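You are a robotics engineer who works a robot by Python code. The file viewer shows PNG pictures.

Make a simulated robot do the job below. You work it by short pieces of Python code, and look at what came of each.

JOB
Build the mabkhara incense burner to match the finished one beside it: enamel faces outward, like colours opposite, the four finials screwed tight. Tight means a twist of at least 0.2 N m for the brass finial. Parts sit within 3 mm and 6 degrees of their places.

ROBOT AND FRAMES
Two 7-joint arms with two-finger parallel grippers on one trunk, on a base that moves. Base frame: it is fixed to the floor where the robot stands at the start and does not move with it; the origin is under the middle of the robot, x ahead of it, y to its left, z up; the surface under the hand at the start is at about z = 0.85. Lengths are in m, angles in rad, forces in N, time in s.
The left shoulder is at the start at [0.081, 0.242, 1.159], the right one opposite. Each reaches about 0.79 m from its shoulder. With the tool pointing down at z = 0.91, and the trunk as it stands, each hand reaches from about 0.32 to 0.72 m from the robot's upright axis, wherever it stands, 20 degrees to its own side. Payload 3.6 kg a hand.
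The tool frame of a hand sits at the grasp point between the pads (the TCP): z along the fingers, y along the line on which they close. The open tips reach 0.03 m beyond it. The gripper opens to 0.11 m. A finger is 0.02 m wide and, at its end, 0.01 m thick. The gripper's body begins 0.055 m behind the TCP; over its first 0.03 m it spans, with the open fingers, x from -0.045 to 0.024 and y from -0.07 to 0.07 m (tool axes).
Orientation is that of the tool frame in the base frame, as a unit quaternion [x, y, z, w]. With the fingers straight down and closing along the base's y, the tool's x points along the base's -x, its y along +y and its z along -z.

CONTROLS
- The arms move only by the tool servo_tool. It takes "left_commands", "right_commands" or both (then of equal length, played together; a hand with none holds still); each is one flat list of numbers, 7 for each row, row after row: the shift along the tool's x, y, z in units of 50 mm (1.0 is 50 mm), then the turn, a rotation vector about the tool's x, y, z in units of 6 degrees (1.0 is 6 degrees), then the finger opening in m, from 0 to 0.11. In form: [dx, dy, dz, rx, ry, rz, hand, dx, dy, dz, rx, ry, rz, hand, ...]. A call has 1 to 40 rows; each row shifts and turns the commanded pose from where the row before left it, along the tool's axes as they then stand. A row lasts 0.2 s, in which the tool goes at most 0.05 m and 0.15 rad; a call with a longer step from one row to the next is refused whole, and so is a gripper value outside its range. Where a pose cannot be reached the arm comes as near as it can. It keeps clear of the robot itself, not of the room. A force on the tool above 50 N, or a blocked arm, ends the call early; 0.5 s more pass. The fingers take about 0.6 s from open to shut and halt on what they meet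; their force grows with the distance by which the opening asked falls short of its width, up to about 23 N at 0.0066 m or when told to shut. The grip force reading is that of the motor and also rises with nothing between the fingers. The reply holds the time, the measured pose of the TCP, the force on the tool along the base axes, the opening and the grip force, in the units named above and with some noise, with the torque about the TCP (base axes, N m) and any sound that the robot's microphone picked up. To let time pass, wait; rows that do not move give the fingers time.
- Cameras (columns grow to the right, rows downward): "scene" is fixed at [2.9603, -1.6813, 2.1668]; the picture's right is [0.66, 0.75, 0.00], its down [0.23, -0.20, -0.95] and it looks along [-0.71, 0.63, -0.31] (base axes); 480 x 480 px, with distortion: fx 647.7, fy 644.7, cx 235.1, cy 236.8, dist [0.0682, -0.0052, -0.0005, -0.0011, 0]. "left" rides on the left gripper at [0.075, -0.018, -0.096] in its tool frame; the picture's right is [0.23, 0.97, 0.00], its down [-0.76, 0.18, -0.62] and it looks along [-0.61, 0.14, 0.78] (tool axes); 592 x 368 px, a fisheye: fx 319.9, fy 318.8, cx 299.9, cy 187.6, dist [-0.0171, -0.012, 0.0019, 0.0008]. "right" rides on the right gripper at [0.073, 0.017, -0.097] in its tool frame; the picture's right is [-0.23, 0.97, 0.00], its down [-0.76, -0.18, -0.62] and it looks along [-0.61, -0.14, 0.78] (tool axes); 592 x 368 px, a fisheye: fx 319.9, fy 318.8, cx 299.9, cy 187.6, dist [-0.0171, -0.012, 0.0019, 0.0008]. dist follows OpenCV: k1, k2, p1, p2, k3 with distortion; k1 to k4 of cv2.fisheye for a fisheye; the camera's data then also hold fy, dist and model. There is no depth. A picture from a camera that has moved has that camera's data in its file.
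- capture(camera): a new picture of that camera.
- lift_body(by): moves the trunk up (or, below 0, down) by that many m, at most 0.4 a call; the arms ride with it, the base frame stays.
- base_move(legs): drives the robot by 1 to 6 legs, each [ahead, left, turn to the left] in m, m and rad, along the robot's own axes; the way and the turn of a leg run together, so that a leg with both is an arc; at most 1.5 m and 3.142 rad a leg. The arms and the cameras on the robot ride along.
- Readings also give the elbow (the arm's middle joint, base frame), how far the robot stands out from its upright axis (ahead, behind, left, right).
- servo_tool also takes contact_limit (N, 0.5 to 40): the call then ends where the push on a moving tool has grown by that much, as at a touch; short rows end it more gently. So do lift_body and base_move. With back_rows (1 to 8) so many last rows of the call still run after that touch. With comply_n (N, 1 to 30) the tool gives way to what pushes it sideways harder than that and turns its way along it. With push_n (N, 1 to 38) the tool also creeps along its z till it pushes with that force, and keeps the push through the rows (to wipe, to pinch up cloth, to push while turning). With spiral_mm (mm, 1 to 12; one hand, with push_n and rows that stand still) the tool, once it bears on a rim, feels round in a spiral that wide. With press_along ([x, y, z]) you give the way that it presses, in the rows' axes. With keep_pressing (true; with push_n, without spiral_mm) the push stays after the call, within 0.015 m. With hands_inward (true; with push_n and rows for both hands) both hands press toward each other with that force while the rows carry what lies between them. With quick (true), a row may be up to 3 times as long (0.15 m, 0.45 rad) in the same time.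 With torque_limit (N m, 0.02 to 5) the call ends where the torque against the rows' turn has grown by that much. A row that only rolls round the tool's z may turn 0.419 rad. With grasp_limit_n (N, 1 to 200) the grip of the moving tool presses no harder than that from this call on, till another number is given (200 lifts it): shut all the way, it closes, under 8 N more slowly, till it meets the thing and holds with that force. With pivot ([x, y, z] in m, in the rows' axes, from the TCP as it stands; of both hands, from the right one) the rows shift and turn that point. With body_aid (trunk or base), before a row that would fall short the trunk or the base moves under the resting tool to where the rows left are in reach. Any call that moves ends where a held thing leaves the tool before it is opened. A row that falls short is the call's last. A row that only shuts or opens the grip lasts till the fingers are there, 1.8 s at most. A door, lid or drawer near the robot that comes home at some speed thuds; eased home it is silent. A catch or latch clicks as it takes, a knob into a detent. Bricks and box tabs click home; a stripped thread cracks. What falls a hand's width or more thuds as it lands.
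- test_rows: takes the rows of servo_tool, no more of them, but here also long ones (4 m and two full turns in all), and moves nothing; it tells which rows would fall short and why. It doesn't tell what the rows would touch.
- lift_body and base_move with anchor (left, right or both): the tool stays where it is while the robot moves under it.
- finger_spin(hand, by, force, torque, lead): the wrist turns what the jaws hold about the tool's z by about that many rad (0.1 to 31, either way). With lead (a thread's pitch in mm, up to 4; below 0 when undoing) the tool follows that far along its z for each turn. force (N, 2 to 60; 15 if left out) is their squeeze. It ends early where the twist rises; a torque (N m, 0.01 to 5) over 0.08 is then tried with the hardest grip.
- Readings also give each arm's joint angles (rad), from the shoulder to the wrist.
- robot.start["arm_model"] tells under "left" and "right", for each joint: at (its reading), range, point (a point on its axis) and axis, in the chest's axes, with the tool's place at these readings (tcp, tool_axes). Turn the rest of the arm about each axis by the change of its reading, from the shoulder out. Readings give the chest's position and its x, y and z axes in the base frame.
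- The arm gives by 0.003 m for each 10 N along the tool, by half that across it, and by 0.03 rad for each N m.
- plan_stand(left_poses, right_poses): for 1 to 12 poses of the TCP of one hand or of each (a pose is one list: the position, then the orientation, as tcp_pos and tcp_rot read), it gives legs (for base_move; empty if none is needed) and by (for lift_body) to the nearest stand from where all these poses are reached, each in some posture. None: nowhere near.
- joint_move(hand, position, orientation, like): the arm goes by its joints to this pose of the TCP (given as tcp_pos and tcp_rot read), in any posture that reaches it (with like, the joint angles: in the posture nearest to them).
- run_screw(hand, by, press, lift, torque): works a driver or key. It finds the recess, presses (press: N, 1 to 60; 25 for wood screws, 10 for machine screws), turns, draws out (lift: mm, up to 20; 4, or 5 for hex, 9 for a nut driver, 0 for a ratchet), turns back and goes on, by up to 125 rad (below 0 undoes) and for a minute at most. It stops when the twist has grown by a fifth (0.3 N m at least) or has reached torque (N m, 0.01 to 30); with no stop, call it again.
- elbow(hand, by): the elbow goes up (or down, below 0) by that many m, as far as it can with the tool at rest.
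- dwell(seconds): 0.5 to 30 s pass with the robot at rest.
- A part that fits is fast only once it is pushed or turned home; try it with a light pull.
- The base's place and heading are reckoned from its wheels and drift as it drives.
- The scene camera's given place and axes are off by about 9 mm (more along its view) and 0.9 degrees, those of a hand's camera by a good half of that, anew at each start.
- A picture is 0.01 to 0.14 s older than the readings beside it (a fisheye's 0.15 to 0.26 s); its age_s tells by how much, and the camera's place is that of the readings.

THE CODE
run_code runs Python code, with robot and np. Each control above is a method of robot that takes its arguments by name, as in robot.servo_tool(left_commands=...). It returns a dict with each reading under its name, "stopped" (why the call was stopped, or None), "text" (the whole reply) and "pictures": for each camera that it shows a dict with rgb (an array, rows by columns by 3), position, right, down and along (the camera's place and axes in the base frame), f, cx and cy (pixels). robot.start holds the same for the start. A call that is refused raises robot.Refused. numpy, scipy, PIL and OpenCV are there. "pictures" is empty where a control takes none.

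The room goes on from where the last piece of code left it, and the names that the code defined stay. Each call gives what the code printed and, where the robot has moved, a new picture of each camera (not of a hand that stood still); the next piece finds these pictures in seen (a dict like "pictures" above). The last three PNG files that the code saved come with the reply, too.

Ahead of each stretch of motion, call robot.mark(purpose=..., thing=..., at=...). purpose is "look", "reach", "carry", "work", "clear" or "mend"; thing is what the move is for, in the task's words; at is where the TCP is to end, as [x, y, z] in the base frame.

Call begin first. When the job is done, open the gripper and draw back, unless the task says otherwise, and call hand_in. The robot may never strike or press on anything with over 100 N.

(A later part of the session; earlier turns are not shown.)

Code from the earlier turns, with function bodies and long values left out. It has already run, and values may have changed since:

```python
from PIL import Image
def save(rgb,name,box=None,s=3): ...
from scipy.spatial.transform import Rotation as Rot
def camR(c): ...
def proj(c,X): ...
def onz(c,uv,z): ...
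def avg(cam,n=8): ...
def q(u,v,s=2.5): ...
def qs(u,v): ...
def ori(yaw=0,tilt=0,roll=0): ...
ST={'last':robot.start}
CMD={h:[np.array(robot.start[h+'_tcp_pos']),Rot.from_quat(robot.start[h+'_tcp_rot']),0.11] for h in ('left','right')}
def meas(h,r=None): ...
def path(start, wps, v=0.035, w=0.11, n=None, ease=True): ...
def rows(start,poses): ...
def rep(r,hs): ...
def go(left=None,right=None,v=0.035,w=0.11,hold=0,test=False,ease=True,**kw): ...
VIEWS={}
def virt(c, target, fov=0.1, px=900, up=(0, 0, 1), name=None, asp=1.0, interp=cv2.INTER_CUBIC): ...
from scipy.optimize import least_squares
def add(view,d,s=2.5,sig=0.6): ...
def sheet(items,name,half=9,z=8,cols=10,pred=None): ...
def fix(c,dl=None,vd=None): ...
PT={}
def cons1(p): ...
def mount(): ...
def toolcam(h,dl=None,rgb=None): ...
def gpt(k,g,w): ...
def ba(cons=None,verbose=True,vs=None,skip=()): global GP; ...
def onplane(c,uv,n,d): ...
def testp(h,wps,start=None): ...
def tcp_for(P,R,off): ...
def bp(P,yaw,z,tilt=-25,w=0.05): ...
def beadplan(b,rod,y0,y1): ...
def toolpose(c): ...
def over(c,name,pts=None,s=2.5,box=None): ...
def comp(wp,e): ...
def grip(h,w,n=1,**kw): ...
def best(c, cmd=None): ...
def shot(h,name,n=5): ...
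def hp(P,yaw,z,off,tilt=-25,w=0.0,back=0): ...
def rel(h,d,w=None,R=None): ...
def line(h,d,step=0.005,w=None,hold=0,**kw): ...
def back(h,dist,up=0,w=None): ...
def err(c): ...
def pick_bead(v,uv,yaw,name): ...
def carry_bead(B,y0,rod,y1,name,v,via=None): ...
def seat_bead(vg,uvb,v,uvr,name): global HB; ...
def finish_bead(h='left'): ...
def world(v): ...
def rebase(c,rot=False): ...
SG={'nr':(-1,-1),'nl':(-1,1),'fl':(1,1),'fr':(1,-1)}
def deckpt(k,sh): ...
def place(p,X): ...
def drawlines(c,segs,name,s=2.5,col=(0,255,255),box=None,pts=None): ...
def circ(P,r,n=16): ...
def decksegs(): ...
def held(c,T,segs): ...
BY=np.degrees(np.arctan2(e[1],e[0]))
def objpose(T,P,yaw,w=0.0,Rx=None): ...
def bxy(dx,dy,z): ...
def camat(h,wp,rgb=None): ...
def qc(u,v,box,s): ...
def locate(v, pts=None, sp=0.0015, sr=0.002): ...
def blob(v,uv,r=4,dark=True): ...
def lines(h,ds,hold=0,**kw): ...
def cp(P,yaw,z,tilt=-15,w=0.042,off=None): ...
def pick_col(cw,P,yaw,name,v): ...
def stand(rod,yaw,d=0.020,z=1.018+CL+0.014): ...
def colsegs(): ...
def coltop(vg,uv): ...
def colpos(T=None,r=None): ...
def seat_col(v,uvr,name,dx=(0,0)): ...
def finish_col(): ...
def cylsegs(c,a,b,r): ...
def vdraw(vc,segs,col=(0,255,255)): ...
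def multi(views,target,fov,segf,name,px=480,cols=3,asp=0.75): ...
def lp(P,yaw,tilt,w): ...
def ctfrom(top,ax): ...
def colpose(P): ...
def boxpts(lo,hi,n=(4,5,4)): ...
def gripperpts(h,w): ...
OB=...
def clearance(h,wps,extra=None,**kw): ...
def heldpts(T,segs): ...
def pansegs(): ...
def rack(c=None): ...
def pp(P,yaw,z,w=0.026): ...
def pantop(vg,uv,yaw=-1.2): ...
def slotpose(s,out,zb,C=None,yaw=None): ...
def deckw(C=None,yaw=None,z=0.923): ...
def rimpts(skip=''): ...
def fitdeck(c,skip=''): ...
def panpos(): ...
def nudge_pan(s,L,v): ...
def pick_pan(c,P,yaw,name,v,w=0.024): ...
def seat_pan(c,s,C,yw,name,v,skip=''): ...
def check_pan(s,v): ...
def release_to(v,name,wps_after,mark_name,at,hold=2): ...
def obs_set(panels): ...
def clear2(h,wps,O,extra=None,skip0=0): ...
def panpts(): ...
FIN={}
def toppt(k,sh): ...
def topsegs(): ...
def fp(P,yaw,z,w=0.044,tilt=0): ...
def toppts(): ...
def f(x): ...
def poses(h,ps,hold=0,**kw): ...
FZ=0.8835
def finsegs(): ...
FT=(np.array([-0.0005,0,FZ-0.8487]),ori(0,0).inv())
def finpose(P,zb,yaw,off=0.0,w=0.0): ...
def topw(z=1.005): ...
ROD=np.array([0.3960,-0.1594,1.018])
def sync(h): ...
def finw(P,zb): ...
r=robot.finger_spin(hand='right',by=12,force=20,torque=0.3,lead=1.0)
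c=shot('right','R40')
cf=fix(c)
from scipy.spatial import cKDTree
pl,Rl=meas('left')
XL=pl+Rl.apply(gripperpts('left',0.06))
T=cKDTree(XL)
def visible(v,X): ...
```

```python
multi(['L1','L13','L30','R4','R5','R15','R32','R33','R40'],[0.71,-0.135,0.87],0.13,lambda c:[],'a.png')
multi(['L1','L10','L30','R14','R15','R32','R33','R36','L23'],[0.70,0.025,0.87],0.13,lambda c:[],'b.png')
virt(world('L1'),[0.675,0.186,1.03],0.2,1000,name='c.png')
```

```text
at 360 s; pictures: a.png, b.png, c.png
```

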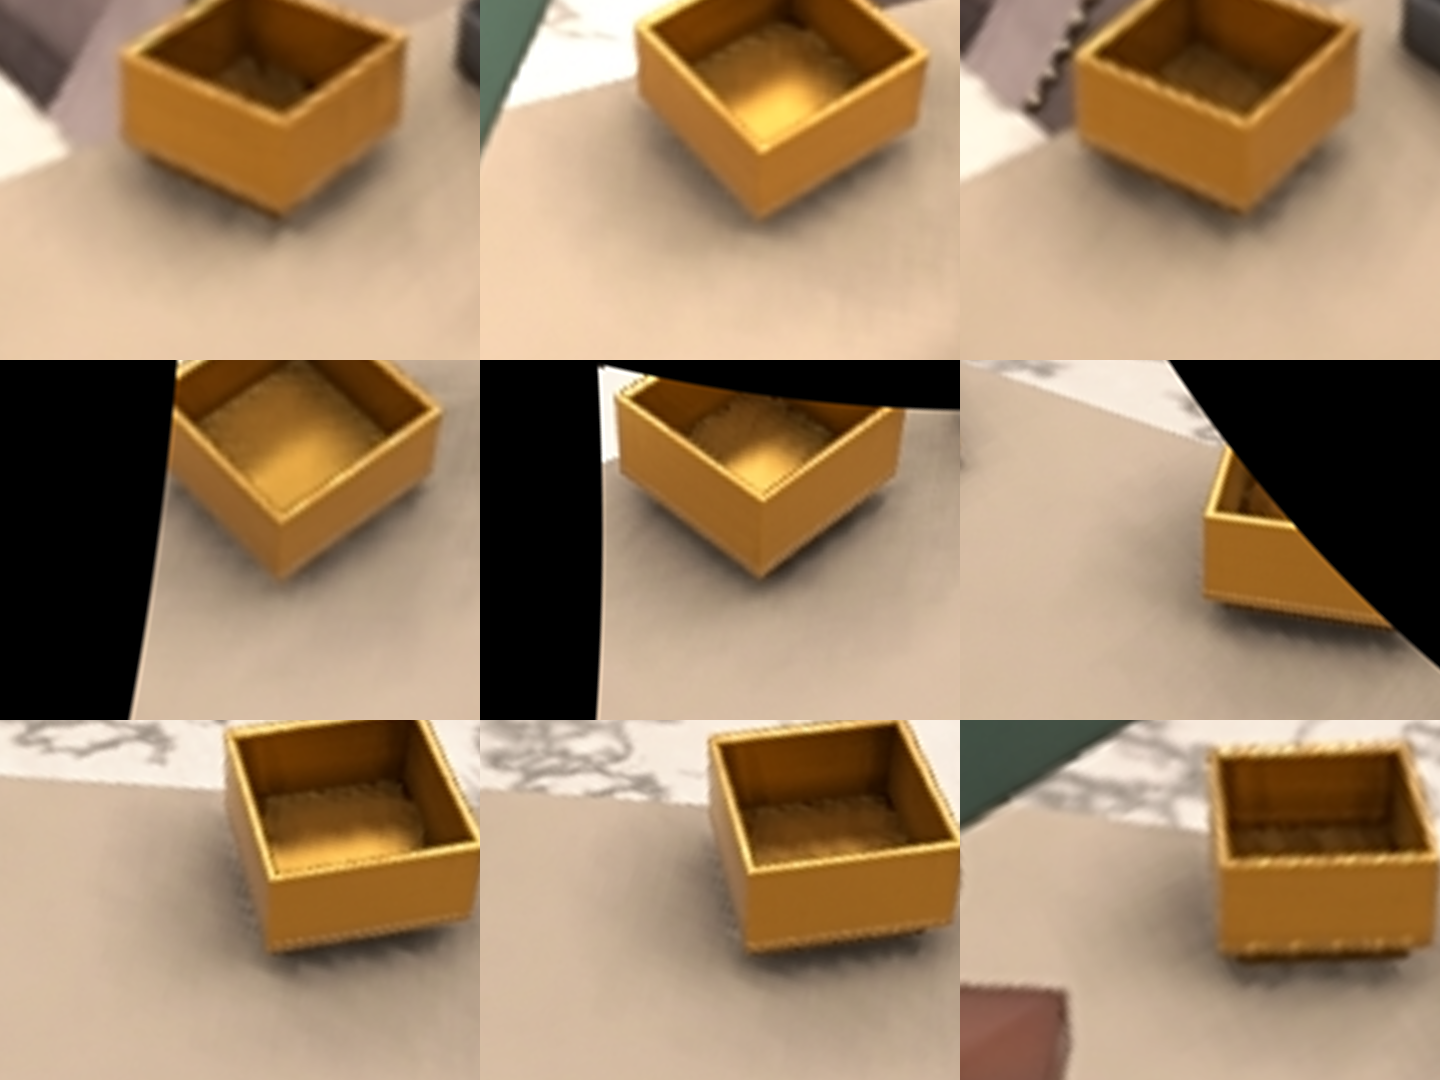

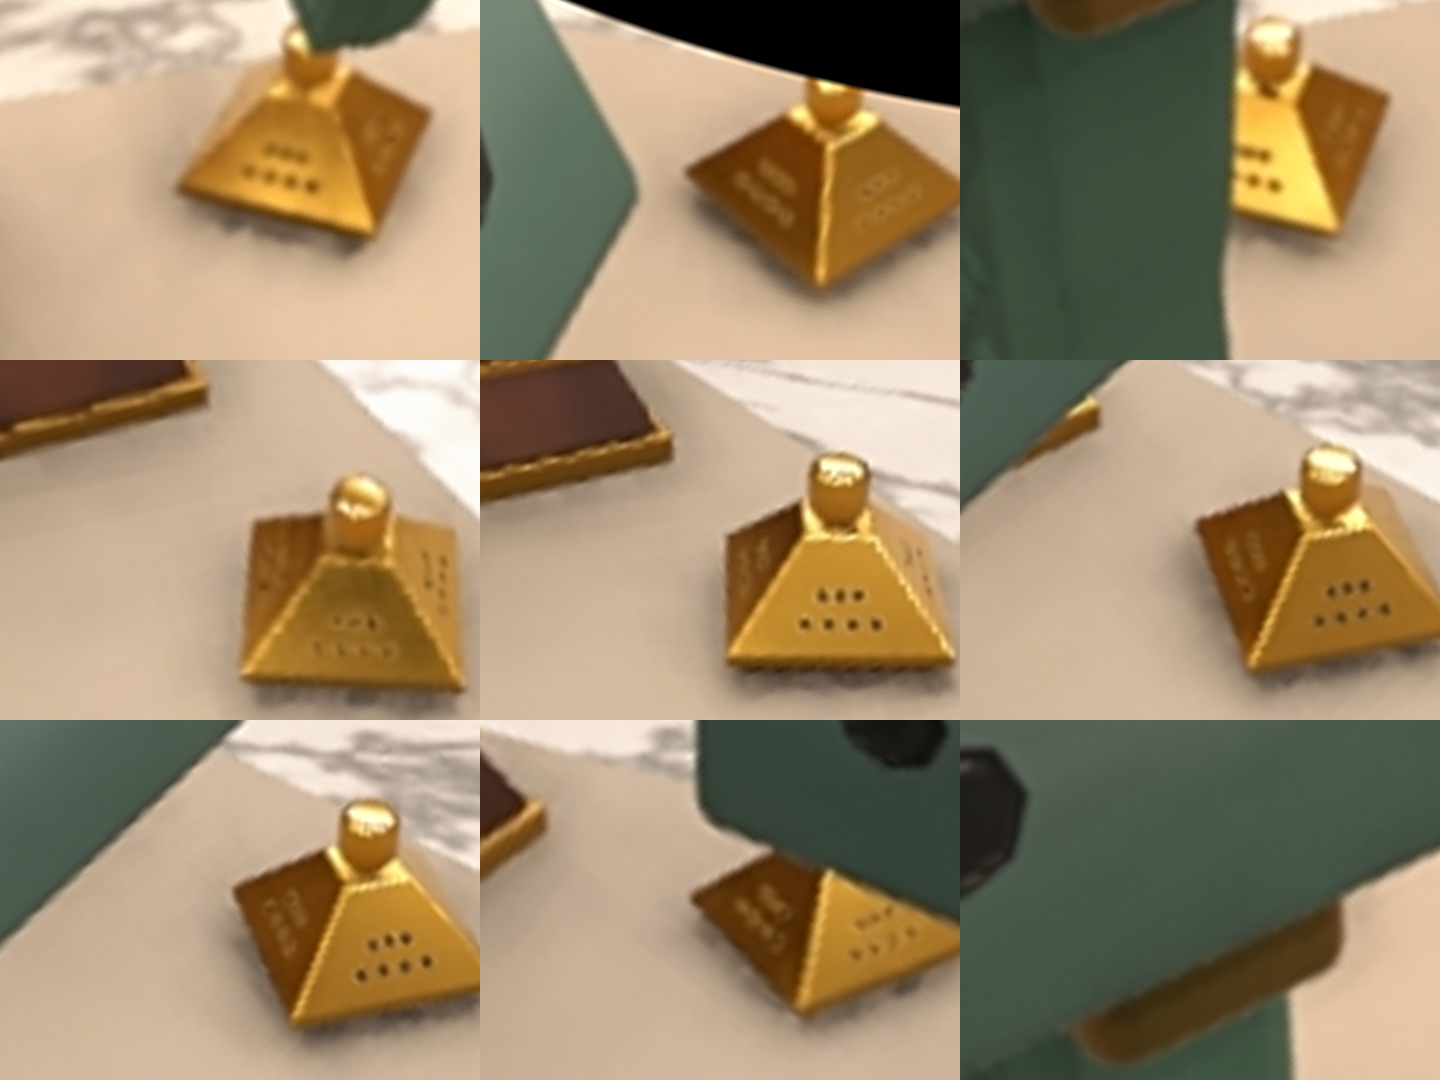

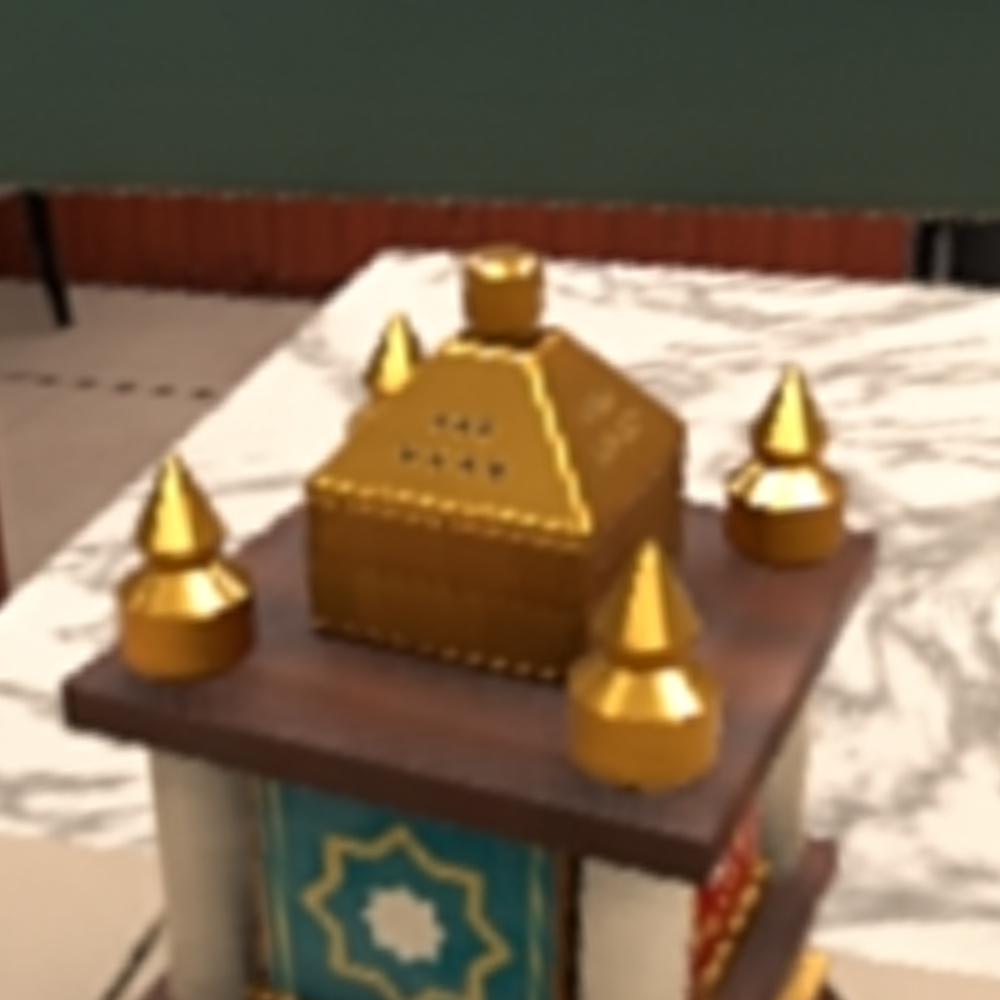

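```python
def tilecam(v,target,fov,px=480,asp=0.75): return virt(world(v),target,fov,px,asp=asp)
def tileobs(views,target,fov,D,px=480,cols=3,asp=0.75):
    out=[]
    for i,v in enumerate(views):
        if v not in D: continue
        vc=tilecam(v,target,fov,px,asp)
        for k,uv in D[v].items(): out.append((v,vc,k,np.array(uv,float)-[(i%cols)*px,(i//cols)*int(px*asp)]))
    return out
CS={'A':(-1,1),'B':(1,1),'C':(1,-1),'D':(-1,-1)}
def bowlpt(x,k):
    s=CS[k[0]]; return np.array([x[0],x[1],x[5] if k.endswith('b') else x[4]])+Rot.from_euler('z',x[2],degrees=True).apply([s[0]*x[3],s[1]*x[3],0])
Db={'L1':dict(B=(121,52),A=(285,127),D=(407,38),Ab=(283,217),Bb=(125,140),Db=(402,118)),
'L13':dict(B=(637,21),A=(762,155),D=(928,57),Ab=(761,220),Bb=(640,88),Db=(918,122)),
'L30':dict(B=(1078,58),A=(1250,128),D=(1362,22),Ab=(1246,213),Bb=(1081,143),Db=(1353,105)),
'R4':dict(A=(280,522),D=(442,411),Ab=(280,583)),
'R5':dict(B=(615,397),A=(763,503),Ab=(761,578),Bb=(621,472)),
'R32':dict(B=(226,730),A=(271,881),Ab=(269,954)),
'R33':dict(B=(709,738),A=(749,874),Ab=(747,953)),
'R40':dict(B=(1207,748),C=(1408,742),A=(1219,868),D=(1438,864),Ab=(1220,955),Db=(1432,951))}
ob=tileobs(['L1','L13','L30','R4','R5','R15','R32','R33','R40'],[0.71,-0.135,0.87],0.13,Db)
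s=least_squares(lambda x:np.concatenate([proj(vc,bowlpt(x,k))-uv for v,vc,k,uv in ob]),[0.73,-0.16,5,0.03,0.89,0.86],x_scale=[.001,.001,1,.001,.001,.001],loss='soft_l1',f_scale=3)
BOWL=s.x; print(np.round(s.x,4)); 
for v,vc,k,uv in ob: print(v,k,np.round(proj(vc,bowlpt(s.x,k))-uv),end='; ')
print()
# lid: A near-left .. as seen from the robot; T = knob top centre
Dl={'L1':dict(B=(179,187),A=(375,237),D=(432,110)),
'L10':dict(B=(686,174),A=(820,290)),
'L30':dict(A=(1338,234),D=(1390,95),T=(1273,26)),
'R14':dict(A=(241,679),D=(464,688),B=(253,523),C=(455,528),T=(360,493)),
'R15':dict(A=(727,659),D=(954,657),B=(726,535),T=(840,465)),
'R32':dict(A=(1251,668),B=(1196,524),T=(1332,458)),
'R33':dict(A=(295,1024),B=(233,889),T=(370,813)),
'R36':dict(A=(801,1016),B=(692,899))}
ol=tileobs(['L1','L10','L30','R14','R15','R32','R33','R36','L23'],[0.70,0.025,0.87],0.13,Dl)
for k in 'ABCDT':
    for grp in ('L','R'):
        o=[(vc,uv) for v,vc,kk,uv in ol if kk==k and v[0]==grp]
        print(k,grp,[np.round(onz(vc,uv,0.858 if k!='T' else 0.90),4) for vc,uv in o])
```

```text
[ 0.7353 -0.1628 15.4733  0.0287  0.8895  0.8604]
L1 B [0. 4.]; L1 A [ 1. -1.]; L1 D [2. 0.]; L1 Ab [ 2. -1.]; L1 Bb [-0.  3.]; L1 Db [2. 7.]; L13 B [-1.  2.]; L13 A [-0. -2.]; L13 D [ 2. -1.]; L13 Ab [-2.  0.]; L13 Bb [0. 5.]; L13 Db [-0.  3.]; L30 B [-4. -2.]; L30 A [-3.  1.]; L30 D [-3.  4.]; L30 Ab [-1.  0.]; L30 Bb [-3. -4.]; L30 Db [1. 3.]; R4 A [ 3. -3.]; R4 D [ 3. -5.]; R4 Ab [ 0. -6.]; R5 B [ 3. -0.]; R5 A [ 2. -0.]; R5 Ab [ 1. -1.]; R5 Bb [ 3. -0.]; R32 B [-2.  2.]; R32 A [-3.  0.]; R32 Ab [-3. -2.]; R33 B [-1.  0.]; R33 A [-3.  1.]; R33 Ab [-2. -0.]; R40 B [1. 1.]; R40 C [0. 2.]; R40 A [ 2. -3.]; R40 D [ 3. -5.]; R40 Ab [-0. -1.]; R40 Db [ 0. -4.]; 
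A L [array([ 0.6805, -0.0077,  0.858 ]), array([ 0.6782, -0.0081,  0.858 ]), array([ 0.6803, -0.0084,  0.858 ])]
A R [array([ 0.6791, -0.008 ,  0.858 ]), array([ 0.6795, -0.0064,  0.858 ]), array([ 0.6812, -0.008 ,  0.858 ]), array([ 0.6807, -0.0084,  0.858 ]), array([ 0.6774, -0.0081,  0.858 ])]
B L [array([0.7149, 0.0384, 0.858 ]), array([0.7119, 0.0379, 0.858 ])]
B R [array([0.7132, 0.0384, 0.858 ]), array([0.714, 0.041, 0.858]), array([0.7141, 0.0381, 0.858 ]), array([0.7142, 0.0386, 0.858 ]), array([0.7113, 0.0385, 0.858 ])]
C L []
C R [array([0.7601, 0.0057, 0.858 ])]
D L [array([ 0.7283, -0.0421,  0.858 ]), array([ 0.7273, -0.0422,  0.858 ])]
D R [array([ 0.7258, -0.0418,  0.858 ]), array([ 0.7266, -0.0397,  0.858 ])]
T L [array([ 0.7215, -0.0023,  0.9   ])]
T R [array([ 0.7184, -0.0026,  0.9   ]), array([ 0.7176, -0.0026,  0.9   ]), array([ 0.7206, -0.0019,  0.9   ]), array([ 0.7194, -0.0023,  0.9   ])]
at 360 s; pictures: none, as the robot has not moved
```

```python
def obs2(done):
    O={'model':OB['model'],'base':lambda:(bxy(0,0,0.865),BY,[0.076,0.076,0.016]),'body':lambda:(bxy(0,0,0.93),BY,[0.065,0.065,0.075])}
    for k in SG:
        if k in done: O['fin_'+k]=(lambda k=k:(np.r_[PT['rt_'+k][:2],1.026],BY,[0.011,0.011,0.021]))
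        else: O['rod_'+k]=(lambda k=k:(np.r_[PT['rt_'+k][:2],1.0],BY,[0.003,0.003,0.018]))
    return O
rebase(VIEWS['R40'])
print(CMD['right'][0])
F=FIN['f1']
for yw in (-305,):
  for zpre,dx in ((0.96,0.0),(0.95,-0.0)):
    wps=[fp([0.395,-0.161],-296,1.088,0.04),fp([0.352,-0.222],-300,1.075,0.04),fp([F[0]+0.003,F[1]-0.003],yw,zpre,0.04),fp(F,yw,FZ,0.04)]
    clear2('right',wps,obs2(['nr']),skip0=12)
    r=go(right=wps,v=0.025,test=True)
# left parking
rebase(VIEWS['L30'])
for P,yw in (([0.36,0.19,1.09],0),([0.34,0.17,1.09],0),([0.36,0.19,1.09],-3)):
    wp=(np.array(P),ori(yw,0),0.06); c=camat('left',wp)
    print(P,yw,np.round(proj(c,np.array([np.r_[PT['rt_'+k][:2],1.02] for k in SG]+[bxy(0,0,1.08),bxy(0,0,0.86)]))).tolist())
    go(left=[wp],test=True)
```

```text
[ 0.3976 -0.1581  1.041 ]
{'body': (25, 0.99), 'fin_nr': (10, 0.06)}
14 every row is in reach
{'body': (25, 0.99), 'fin_nr': (10, 0.06)}
14 every row is in reach
[0.36, 0.19, 1.09] 0 [[-61.0, 103.0], [-23.0, 91.0], [9.0, 182.0], [-33.0, 178.0], [-68.0, 180.0], [55.0, 74.0]]
5 every row is in reach
[0.34, 0.17, 1.09] 0 [[-49.0, 121.0], [-7.0, 114.0], [28.0, 202.0], [-18.0, 195.0], [-51.0, 202.0], [67.0, 89.0]]
5 every row is in reach
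[0.36, 0.19, 1.09] -3 [[-56.0, 119.0], [-20.0, 106.0], [17.0, 193.0], [-25.0, 191.0], [-60.0, 195.0], [58.0, 85.0]]
5 every row is in reach
at 360 s; pictures: scene
```

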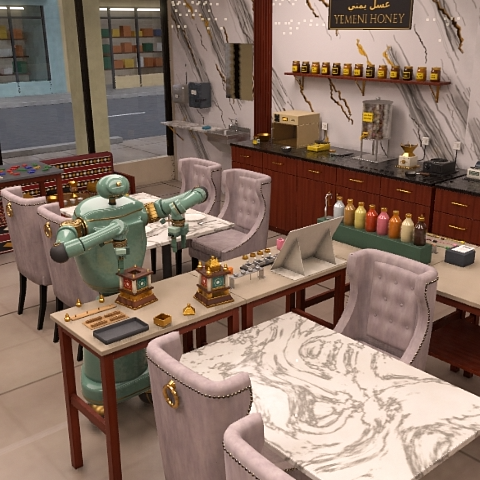

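```python
for P,yw,tl,rl in (([0.38,0.16,1.09],5,10,-30),([0.38,0.16,1.09],5,10,30),([0.38,0.15,1.08],5,15,-35),([0.40,0.16,1.08],10,10,-40)):
    wp=(np.array(P),ori(yw,tl,rl),0.06); c=camat('left',wp)
    print(P,yw,tl,rl,np.round(wp[1].apply([0,0,1]),2),np.round(c['position'],3),np.round(proj(c,np.array([np.r_[PT['rt_'+k][:2],1.02] for k in SG]+[bxy(0,0,1.08),bxy(0,0,0.86)]))).tolist())
    go(left=[wp],test=True)
save(VIEWS['L30']['rgb'],'a.png',s=2)
```

```text
[0.38, 0.16, 1.09] 5 10 -30 [ 0.19 -0.48 -0.85] [0.304 0.188 1.162] [[79.0, -3.0], [117.0, -4.0], [131.0, 85.0], [93.0, 69.0], [52.0, 63.0], [210.0, -1.0]]
7 every row is in reach
[0.38, 0.16, 1.09] 5 10 30 [ 0.11  0.51 -0.85] [0.314 0.099 1.15 ] [[-205.0, 163.0], [-149.0, 120.0], [-79.0, 227.0], [-135.0, 247.0], [-168.0, 284.0], [-72.0, 64.0]]
7 every row is in reach
[0.38, 0.15, 1.08] 5 15 -35 [ 0.26 -0.55 -0.79] [0.298 0.184 1.142] [[96.0, -6.0], [132.0, -7.0], [152.0, 82.0], [115.0, 64.0], [70.0, 62.0], [234.0, -10.0]]
8 every row is in reach
[0.4, 0.16, 1.08] 10 10 -40 [ 0.24 -0.61 -0.75] [0.321 0.195 1.145] [[117.0, -45.0], [152.0, -45.0], [156.0, 47.0], [123.0, 29.0], [79.0, 15.0], [253.0, -25.0]]
8 every row is in reach
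at 360 s; pictures: scene, a.png
```

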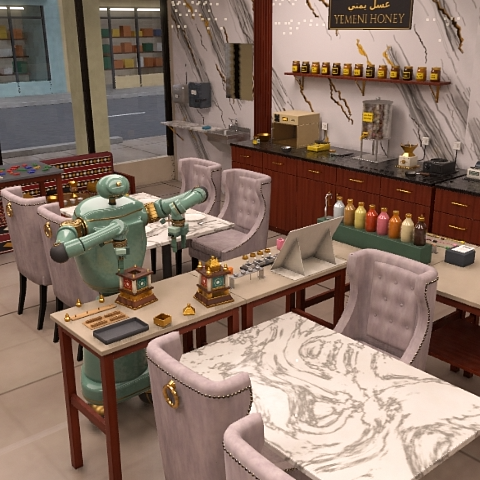

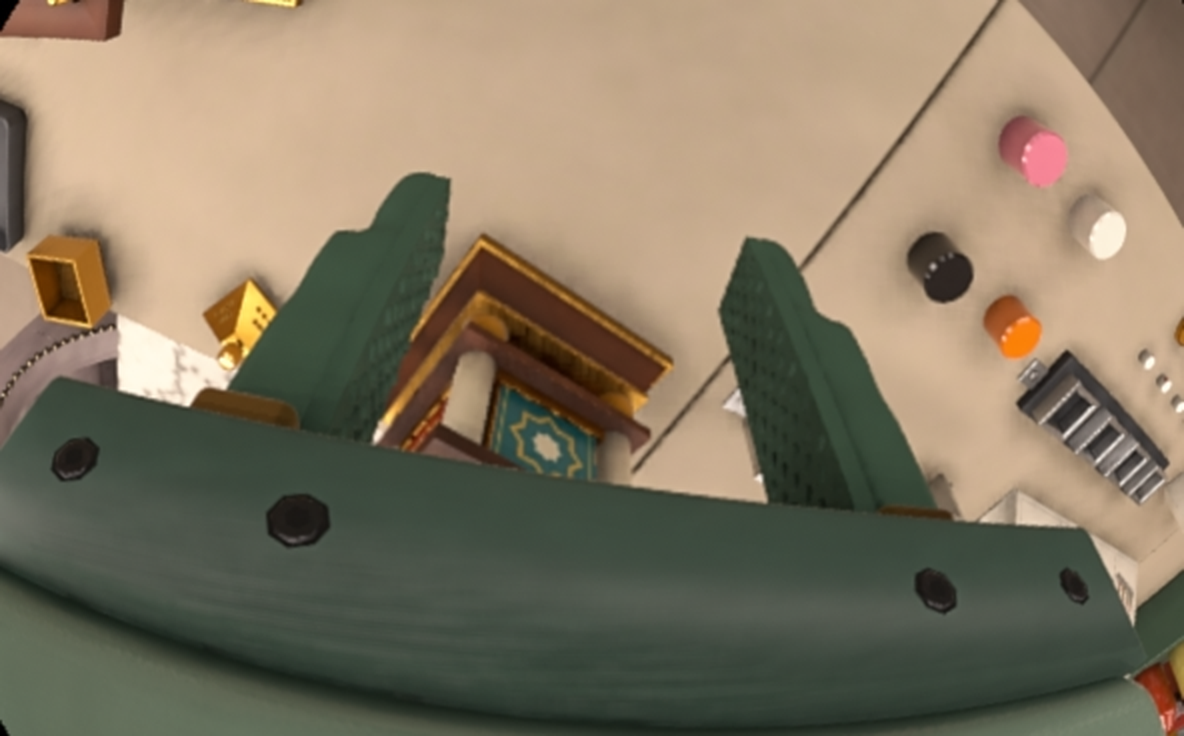

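```python
for P,yw,tl,rl in (([0.37,0.14,1.07],0,0,-30),([0.37,0.14,1.07],-5,-5,-35),([0.36,0.14,1.06],-8,0,-35),([0.37,0.14,1.06],-12,0,-35)):
    wp=(np.array(P),ori(yw,tl,rl),0.06); c=camat('left',wp)
    print(P,yw,tl,rl,np.round(wp[1].apply([0,0,1]),2),np.round(c['position'],3),np.round(proj(c,np.array([np.r_[PT['rt_'+k][:2],1.02] for k in SG]+[bxy(0,0,1.08),bxy(0,0,0.86)]))).tolist())
    go(left=[wp],test=True)
    XL=wp[0]+wp[1].apply(gripperpts('left',0.06)); T=cKDTree(XL)
    print([round(min(T.query(np.r_[PT['rt_'+k][:2],1.04]+ori(y_).apply(gripperpts('right',0.04)))[0].min() for y_ in range(0,360,15)),3) for k in ('fl','nl')])
```

```text
[0.37, 0.14, 1.07] 0 0 -30 [ 0.   -0.5  -0.87] [0.31  0.174 1.154] [[72.0, 46.0], [110.0, 47.0], [122.0, 144.0], [83.0, 124.0], [41.0, 113.0], [203.0, 57.0]]
7 every row is in reach
[np.float64(0.077), np.float64(0.079)]
[0.37, 0.14, 1.07] -5 -5 -35 [-0.12 -0.57 -0.82] [0.321 0.186 1.155] [[92.0, 68.0], [128.0, 68.0], [136.0, 166.0], [100.0, 146.0], [58.0, 129.0], [220.0, 88.0]]
8 every row is in reach
[np.float64(0.078), np.float64(0.077)]
[0.36, 0.14, 1.06] -8 0 -35 [-0.08 -0.57 -0.82] [0.307 0.189 1.14 ] [[90.0, 88.0], [123.0, 89.0], [143.0, 182.0], [107.0, 163.0], [63.0, 153.0], [222.0, 93.0]]
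8 every row is in reach
[np.float64(0.083), np.float64(0.081)]
[0.37, 0.14, 1.06] -12 0 -35 [-0.12 -0.56 -0.82] [0.32  0.193 1.14 ] [[92.0, 97.0], [124.0, 94.0], [147.0, 188.0], [111.0, 172.0], [66.0, 161.0], [225.0, 99.0]]
8 every row is in reach
[np.float64(0.077), np.float64(0.079)]
at 360 s; pictures: scene
```

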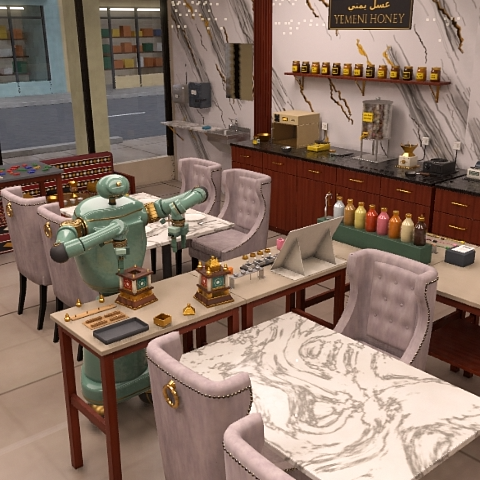

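```python
F=FIN['f1']
wps=[fp([0.3955,-0.1605],-296,1.088,0.04),fp([0.352,-0.222],-300,1.075,0.04),fp([F[0]+0.002,F[1]-0.002],-305,0.955,0.04)]
robot.mark(purpose='reach',thing='second finial',at=[F[0],F[1],FZ])
r=go(right=wps,left=[(np.array([0.37,0.14,1.07]),ori(-3,0,-30),0.06)],v=0.025,hold=3)
c=shot('right','R41'); cf=world('R41')
drawlines(cf,finw(F,0.849),'a.png',s=2.5)
c=shot('left','L31'); cl=world('L31')
vc=virt(cl,bxy(0,0,1.01),0.2,1000,asp=0.8)
Image.fromarray(vdraw(vc,finw(ROD,1.005)+topw(1.005))).save('b.png')
```

```text
left p [0.3711 0.14   1.0686] err mm [ 1.1  0.  -1.4] deg [-0.16 -0.21 -0.03] F [-0.2, 0.3, -0.1] T [0.0, 0.01, 0.01] w 0.06 g 0.0
right p [ 0.3284 -0.2374  0.9551] err mm [-1.   0.7  0.1] deg [-0.11  0.2   0.28] F [-0.4, 0.7, 0.1] T [0.02, -0.04, -0.02] w 0.0392 g 0.0
t 362.9 stopped None
  >> left joints allow a turn about the tool's z of: [0.524, -5.411] | right joints allow a turn about the tool's z of: [0.524, -6.109]
R41 pose-cmd mm [-0.8  0.5 -0.1] deg [-0.1   0.26  0.18]
L31 pose-cmd mm [ 0.8  0.4 -2.9] deg [-0.12 -0.26 -0.05]
at 363 s; pictures: scene, right, left, a.png, b.png
```

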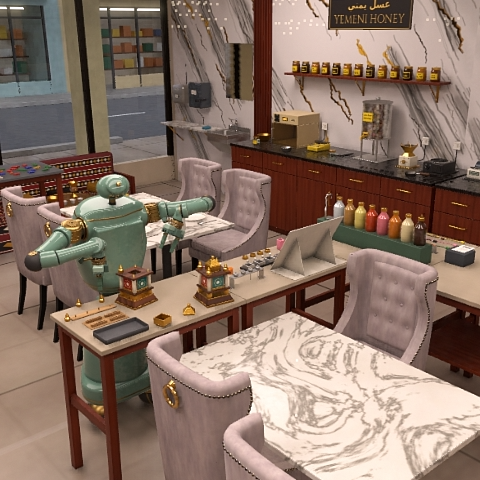

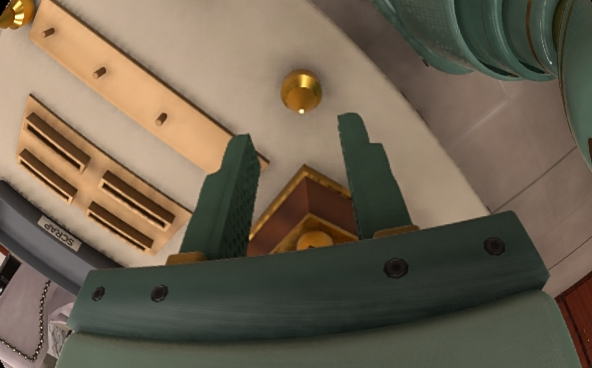

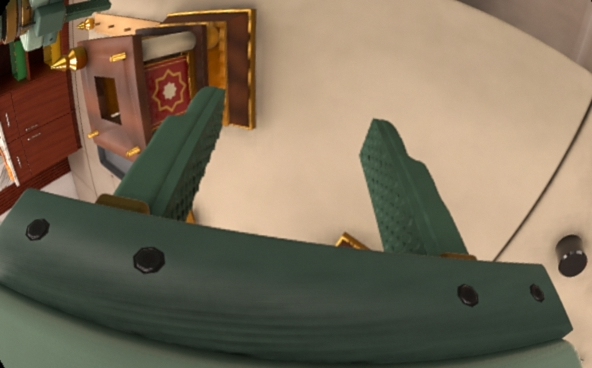

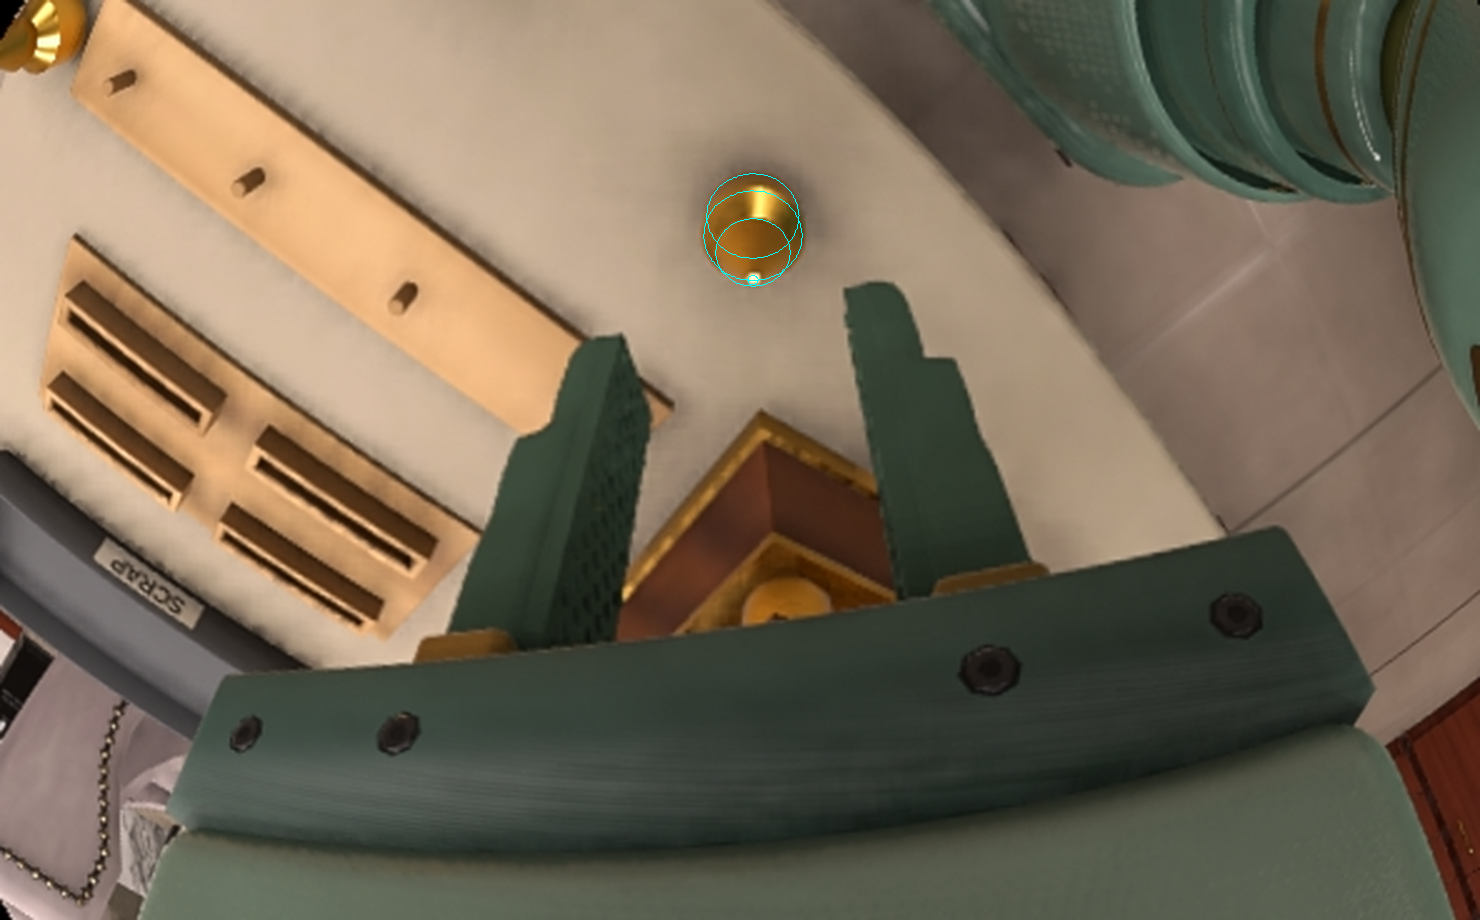

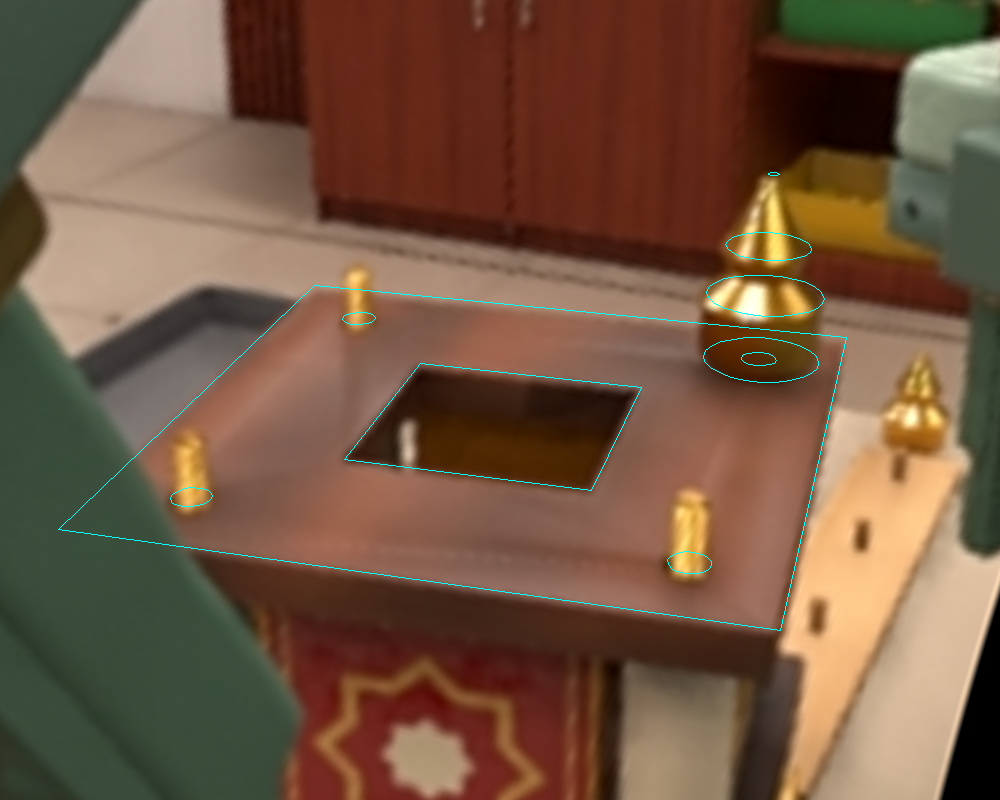

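```python
cf=world('R41'); tip=onz(cf,q(753,279),0.8907); print(tip,FIN['f1'])
rebase(VIEWS['R41'])
F=np.array([tip[0],tip[1]])
def finpts(): return FT[0]+FT[1].apply(np.vstack(finsegs()))
def carry_wps(F,yw0,k,yw1,via):
    P=PT['rt_'+k]
    return [fp(F,yw0,0.93,0.0)]+via+[finpose(P,1.034,yw1,off=0.02)]
via=[fp(F+[0.004,-0.002],-298,1.02,0.0),fp([0.36,-0.2],-268,1.092,0.0),fp([0.42,-0.125],-200,1.097,0.0)]
wps=carry_wps(F,-305,'fl',-135,via)
sv=list(CMD['right']); CMD['right']=list(fp(F,-305,FZ,0.0))
clear2('right',wps,obs2(['nr']),extra=finpts()); CMD['right']=sv
r=testp('right',[fp(F,-305,FZ,0.04)]+wps)
if 'short' not in r['text']:
    r=go(right=[fp(F,-305,FZ,0.04)],v=0.022,hold=1)
    r=grip('right',0.0,2)
    if 0.022<r['right_gripper_width']<0.028:
        robot.mark(purpose='carry',thing='second finial onto the far left rod',at=[0.4745,-0.055,1.044])
        r=go(right=wps,v=0.03,w=0.135,hold=3)
        c=shot('right','R42'); cf=world('R42')
        drawlines(cf,held(cf,FT,finsegs())+[circ(PT['rt_'+k],0.003,12) for k in SG],'a.png',s=2.5)
        save(c['rgb'],'b.png',box=(240,50,400,200),s=7)
```

```text
[ 0.3273 -0.2362  0.8907] [ 0.3274 -0.2361  0.892 ]
{'body': (26, 0.0), 'fin_nr': (12, 0.49), 'rod_fl': (16, 0.99)}
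11 every row is in reach
right p [ 0.3268 -0.2362  0.8846] err mm [-0.5  0.   1.1] deg [-0.    0.26  0.28] F [-0.5, 1.4, -0.1] T [0.0, 0.0, 0.02] w 0.0392 g 0.0
t 364.3 stopped None
  >> right joints allow a turn about the tool's z of: [0.349, -6.283]
right p [ 0.3272 -0.2362  0.885 ] err mm [-0.1  0.   1.5] deg [-0.    0.26  0.28] F [-0.2, 1.0, -0.9] T [0.02, 0.01, 0.02] w 0.0253 g 22.7
t 365.0 stopped None
  >> right joints allow a turn about the tool's z of: [0.349, -6.283]
right p [ 0.4606 -0.0688  1.0686] err mm [-0.1 -0.2 -0.2] deg [-0.19  0.17  0.03] F [0.6, 0.3, -0.6] T [0.02, -0.01, -0.01] w 0.0253 g 22.6
t 371.2 stopped None
  >> right joints allow a turn about the tool's z of: [3.491, -2.967]
R42 pose-cmd mm [-0.1  0.6 -0.4] deg [-0.13  0.09  0.05]
at 371 s; pictures: scene, right, a.png, b.png
```

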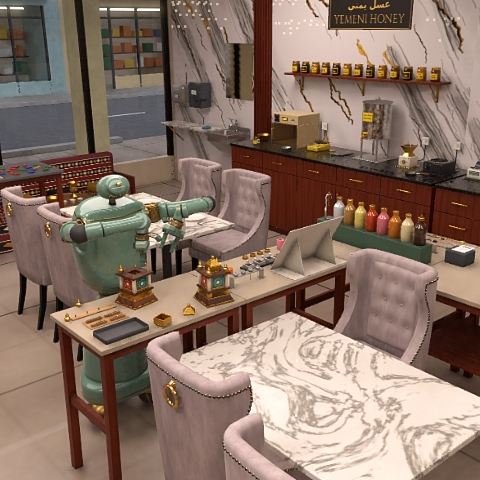

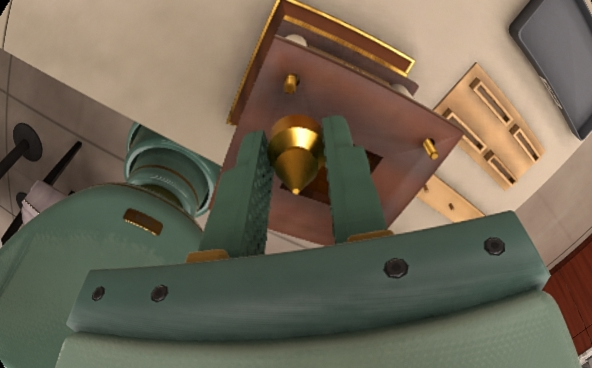

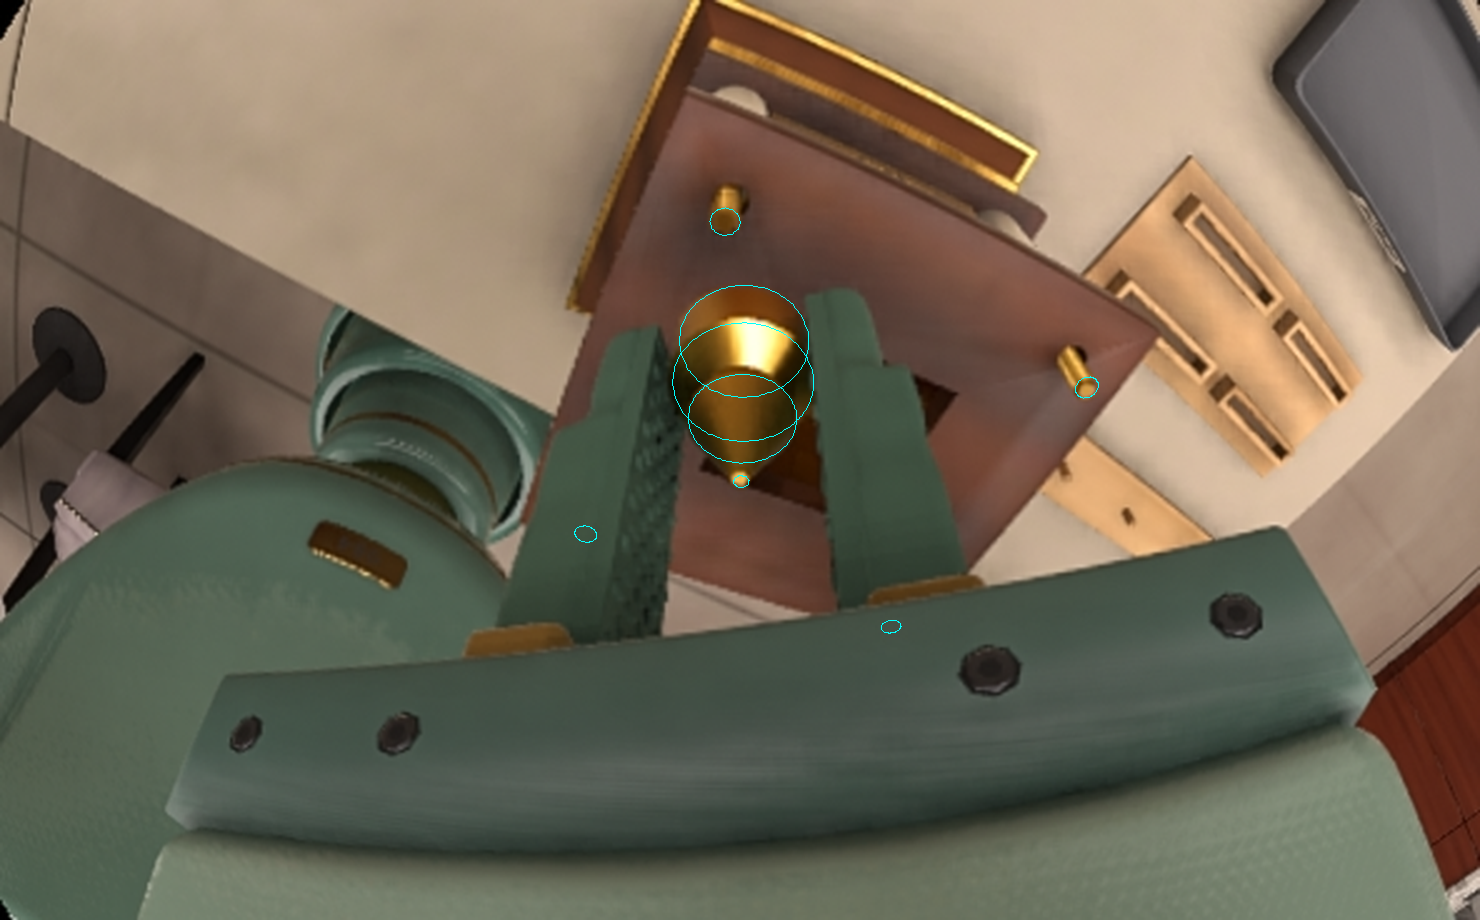

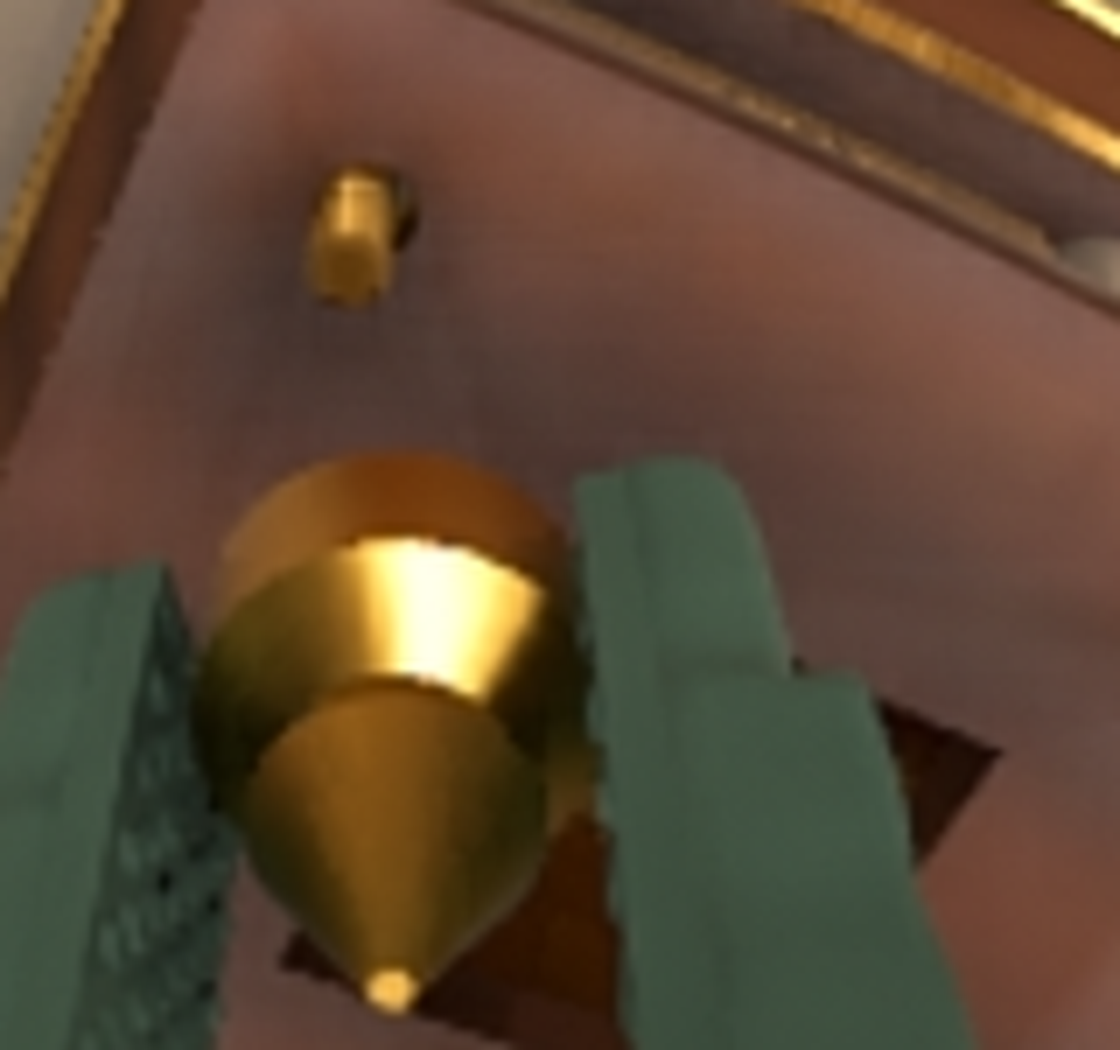

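```python
cf=world('R42'); ROD2=onz(cf,qc(352,268,(240,50),7),1.0183); print(ROD2,PT['rt_fl'])
rebase(VIEWS['R42'])
tg=objpose((np.array([-0.0002,0,0.036]),FT[1]),[ROD2[0],ROD2[1],1.0215],-135)
r=go(right=[(tg[0]+[-0.002,-0.002,0.004],tg[1],0.0),tg],v=0.008,hold=1)
r=line('right',[0,0,-0.017],step=0.0014,hold=2,contact_limit=3)
c=shot('right','R43'); cf=world('R43'); print(c['P'])
drawlines(cf,held(cf,FT,finsegs())+[circ(PT['rt_'+k],0.003,12) for k in SG],'a.png',s=2.5)
c=shot('left','L32'); cl=world('L32')
vc=virt(cl,bxy(0,0,1.01),0.2,1000,asp=0.8)
Image.fromarray(vdraw(vc,finw(ROD,1.005)+finw(PT['rt_fl'],1.005)+topw(1.005))).save('b.png')
```

```text
[ 0.4748 -0.0547  1.0183] [ 0.4745 -0.0549  1.0183]
right p [ 0.4755 -0.0564  1.0592] err mm [ 0.6 -1.8  1.7] deg [ 0.15 -0.06  0.03] F [0.9, 0.1, -1.0] T [0.05, 0.04, -0.02] w 0.0253 g 23.2
t 372.4 stopped None
  >> right joints allow a turn about the tool's z of: [3.491, -2.967]
right p [ 0.4754 -0.0558  1.0531] err mm [ 0.5 -1.2 12.6] deg [0.11 0.04 0.03] F [0.2, -1.0, -0.8] T [-0.02, 0.04, 0.0] w 0.0253 g 22.3
t 374.3 stopped stopped in row 7 (right hand): the force on the tool changed by as much as was asked; the commanded pose now lies on the row's line, as far along as the tool got
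  >> right joints allow a turn about the tool's z of: [3.491, -2.967] | stopped in row 7 (right hand): the force on the tool changed by as much as was asked; the commanded pose now lies on the row's line, as far along as the tool got
R43 pose-cmd mm [ 0.3  0.5 -0.7] deg [ 0.2  -0.03  0.04]
[ 0.4757 -0.0553  1.0524]
L32 pose-cmd mm [ 0.8  0.5 -2.9] deg [-0.11 -0.25 -0.04]
at 374 s; pictures: scene, right, a.png, b.png
```

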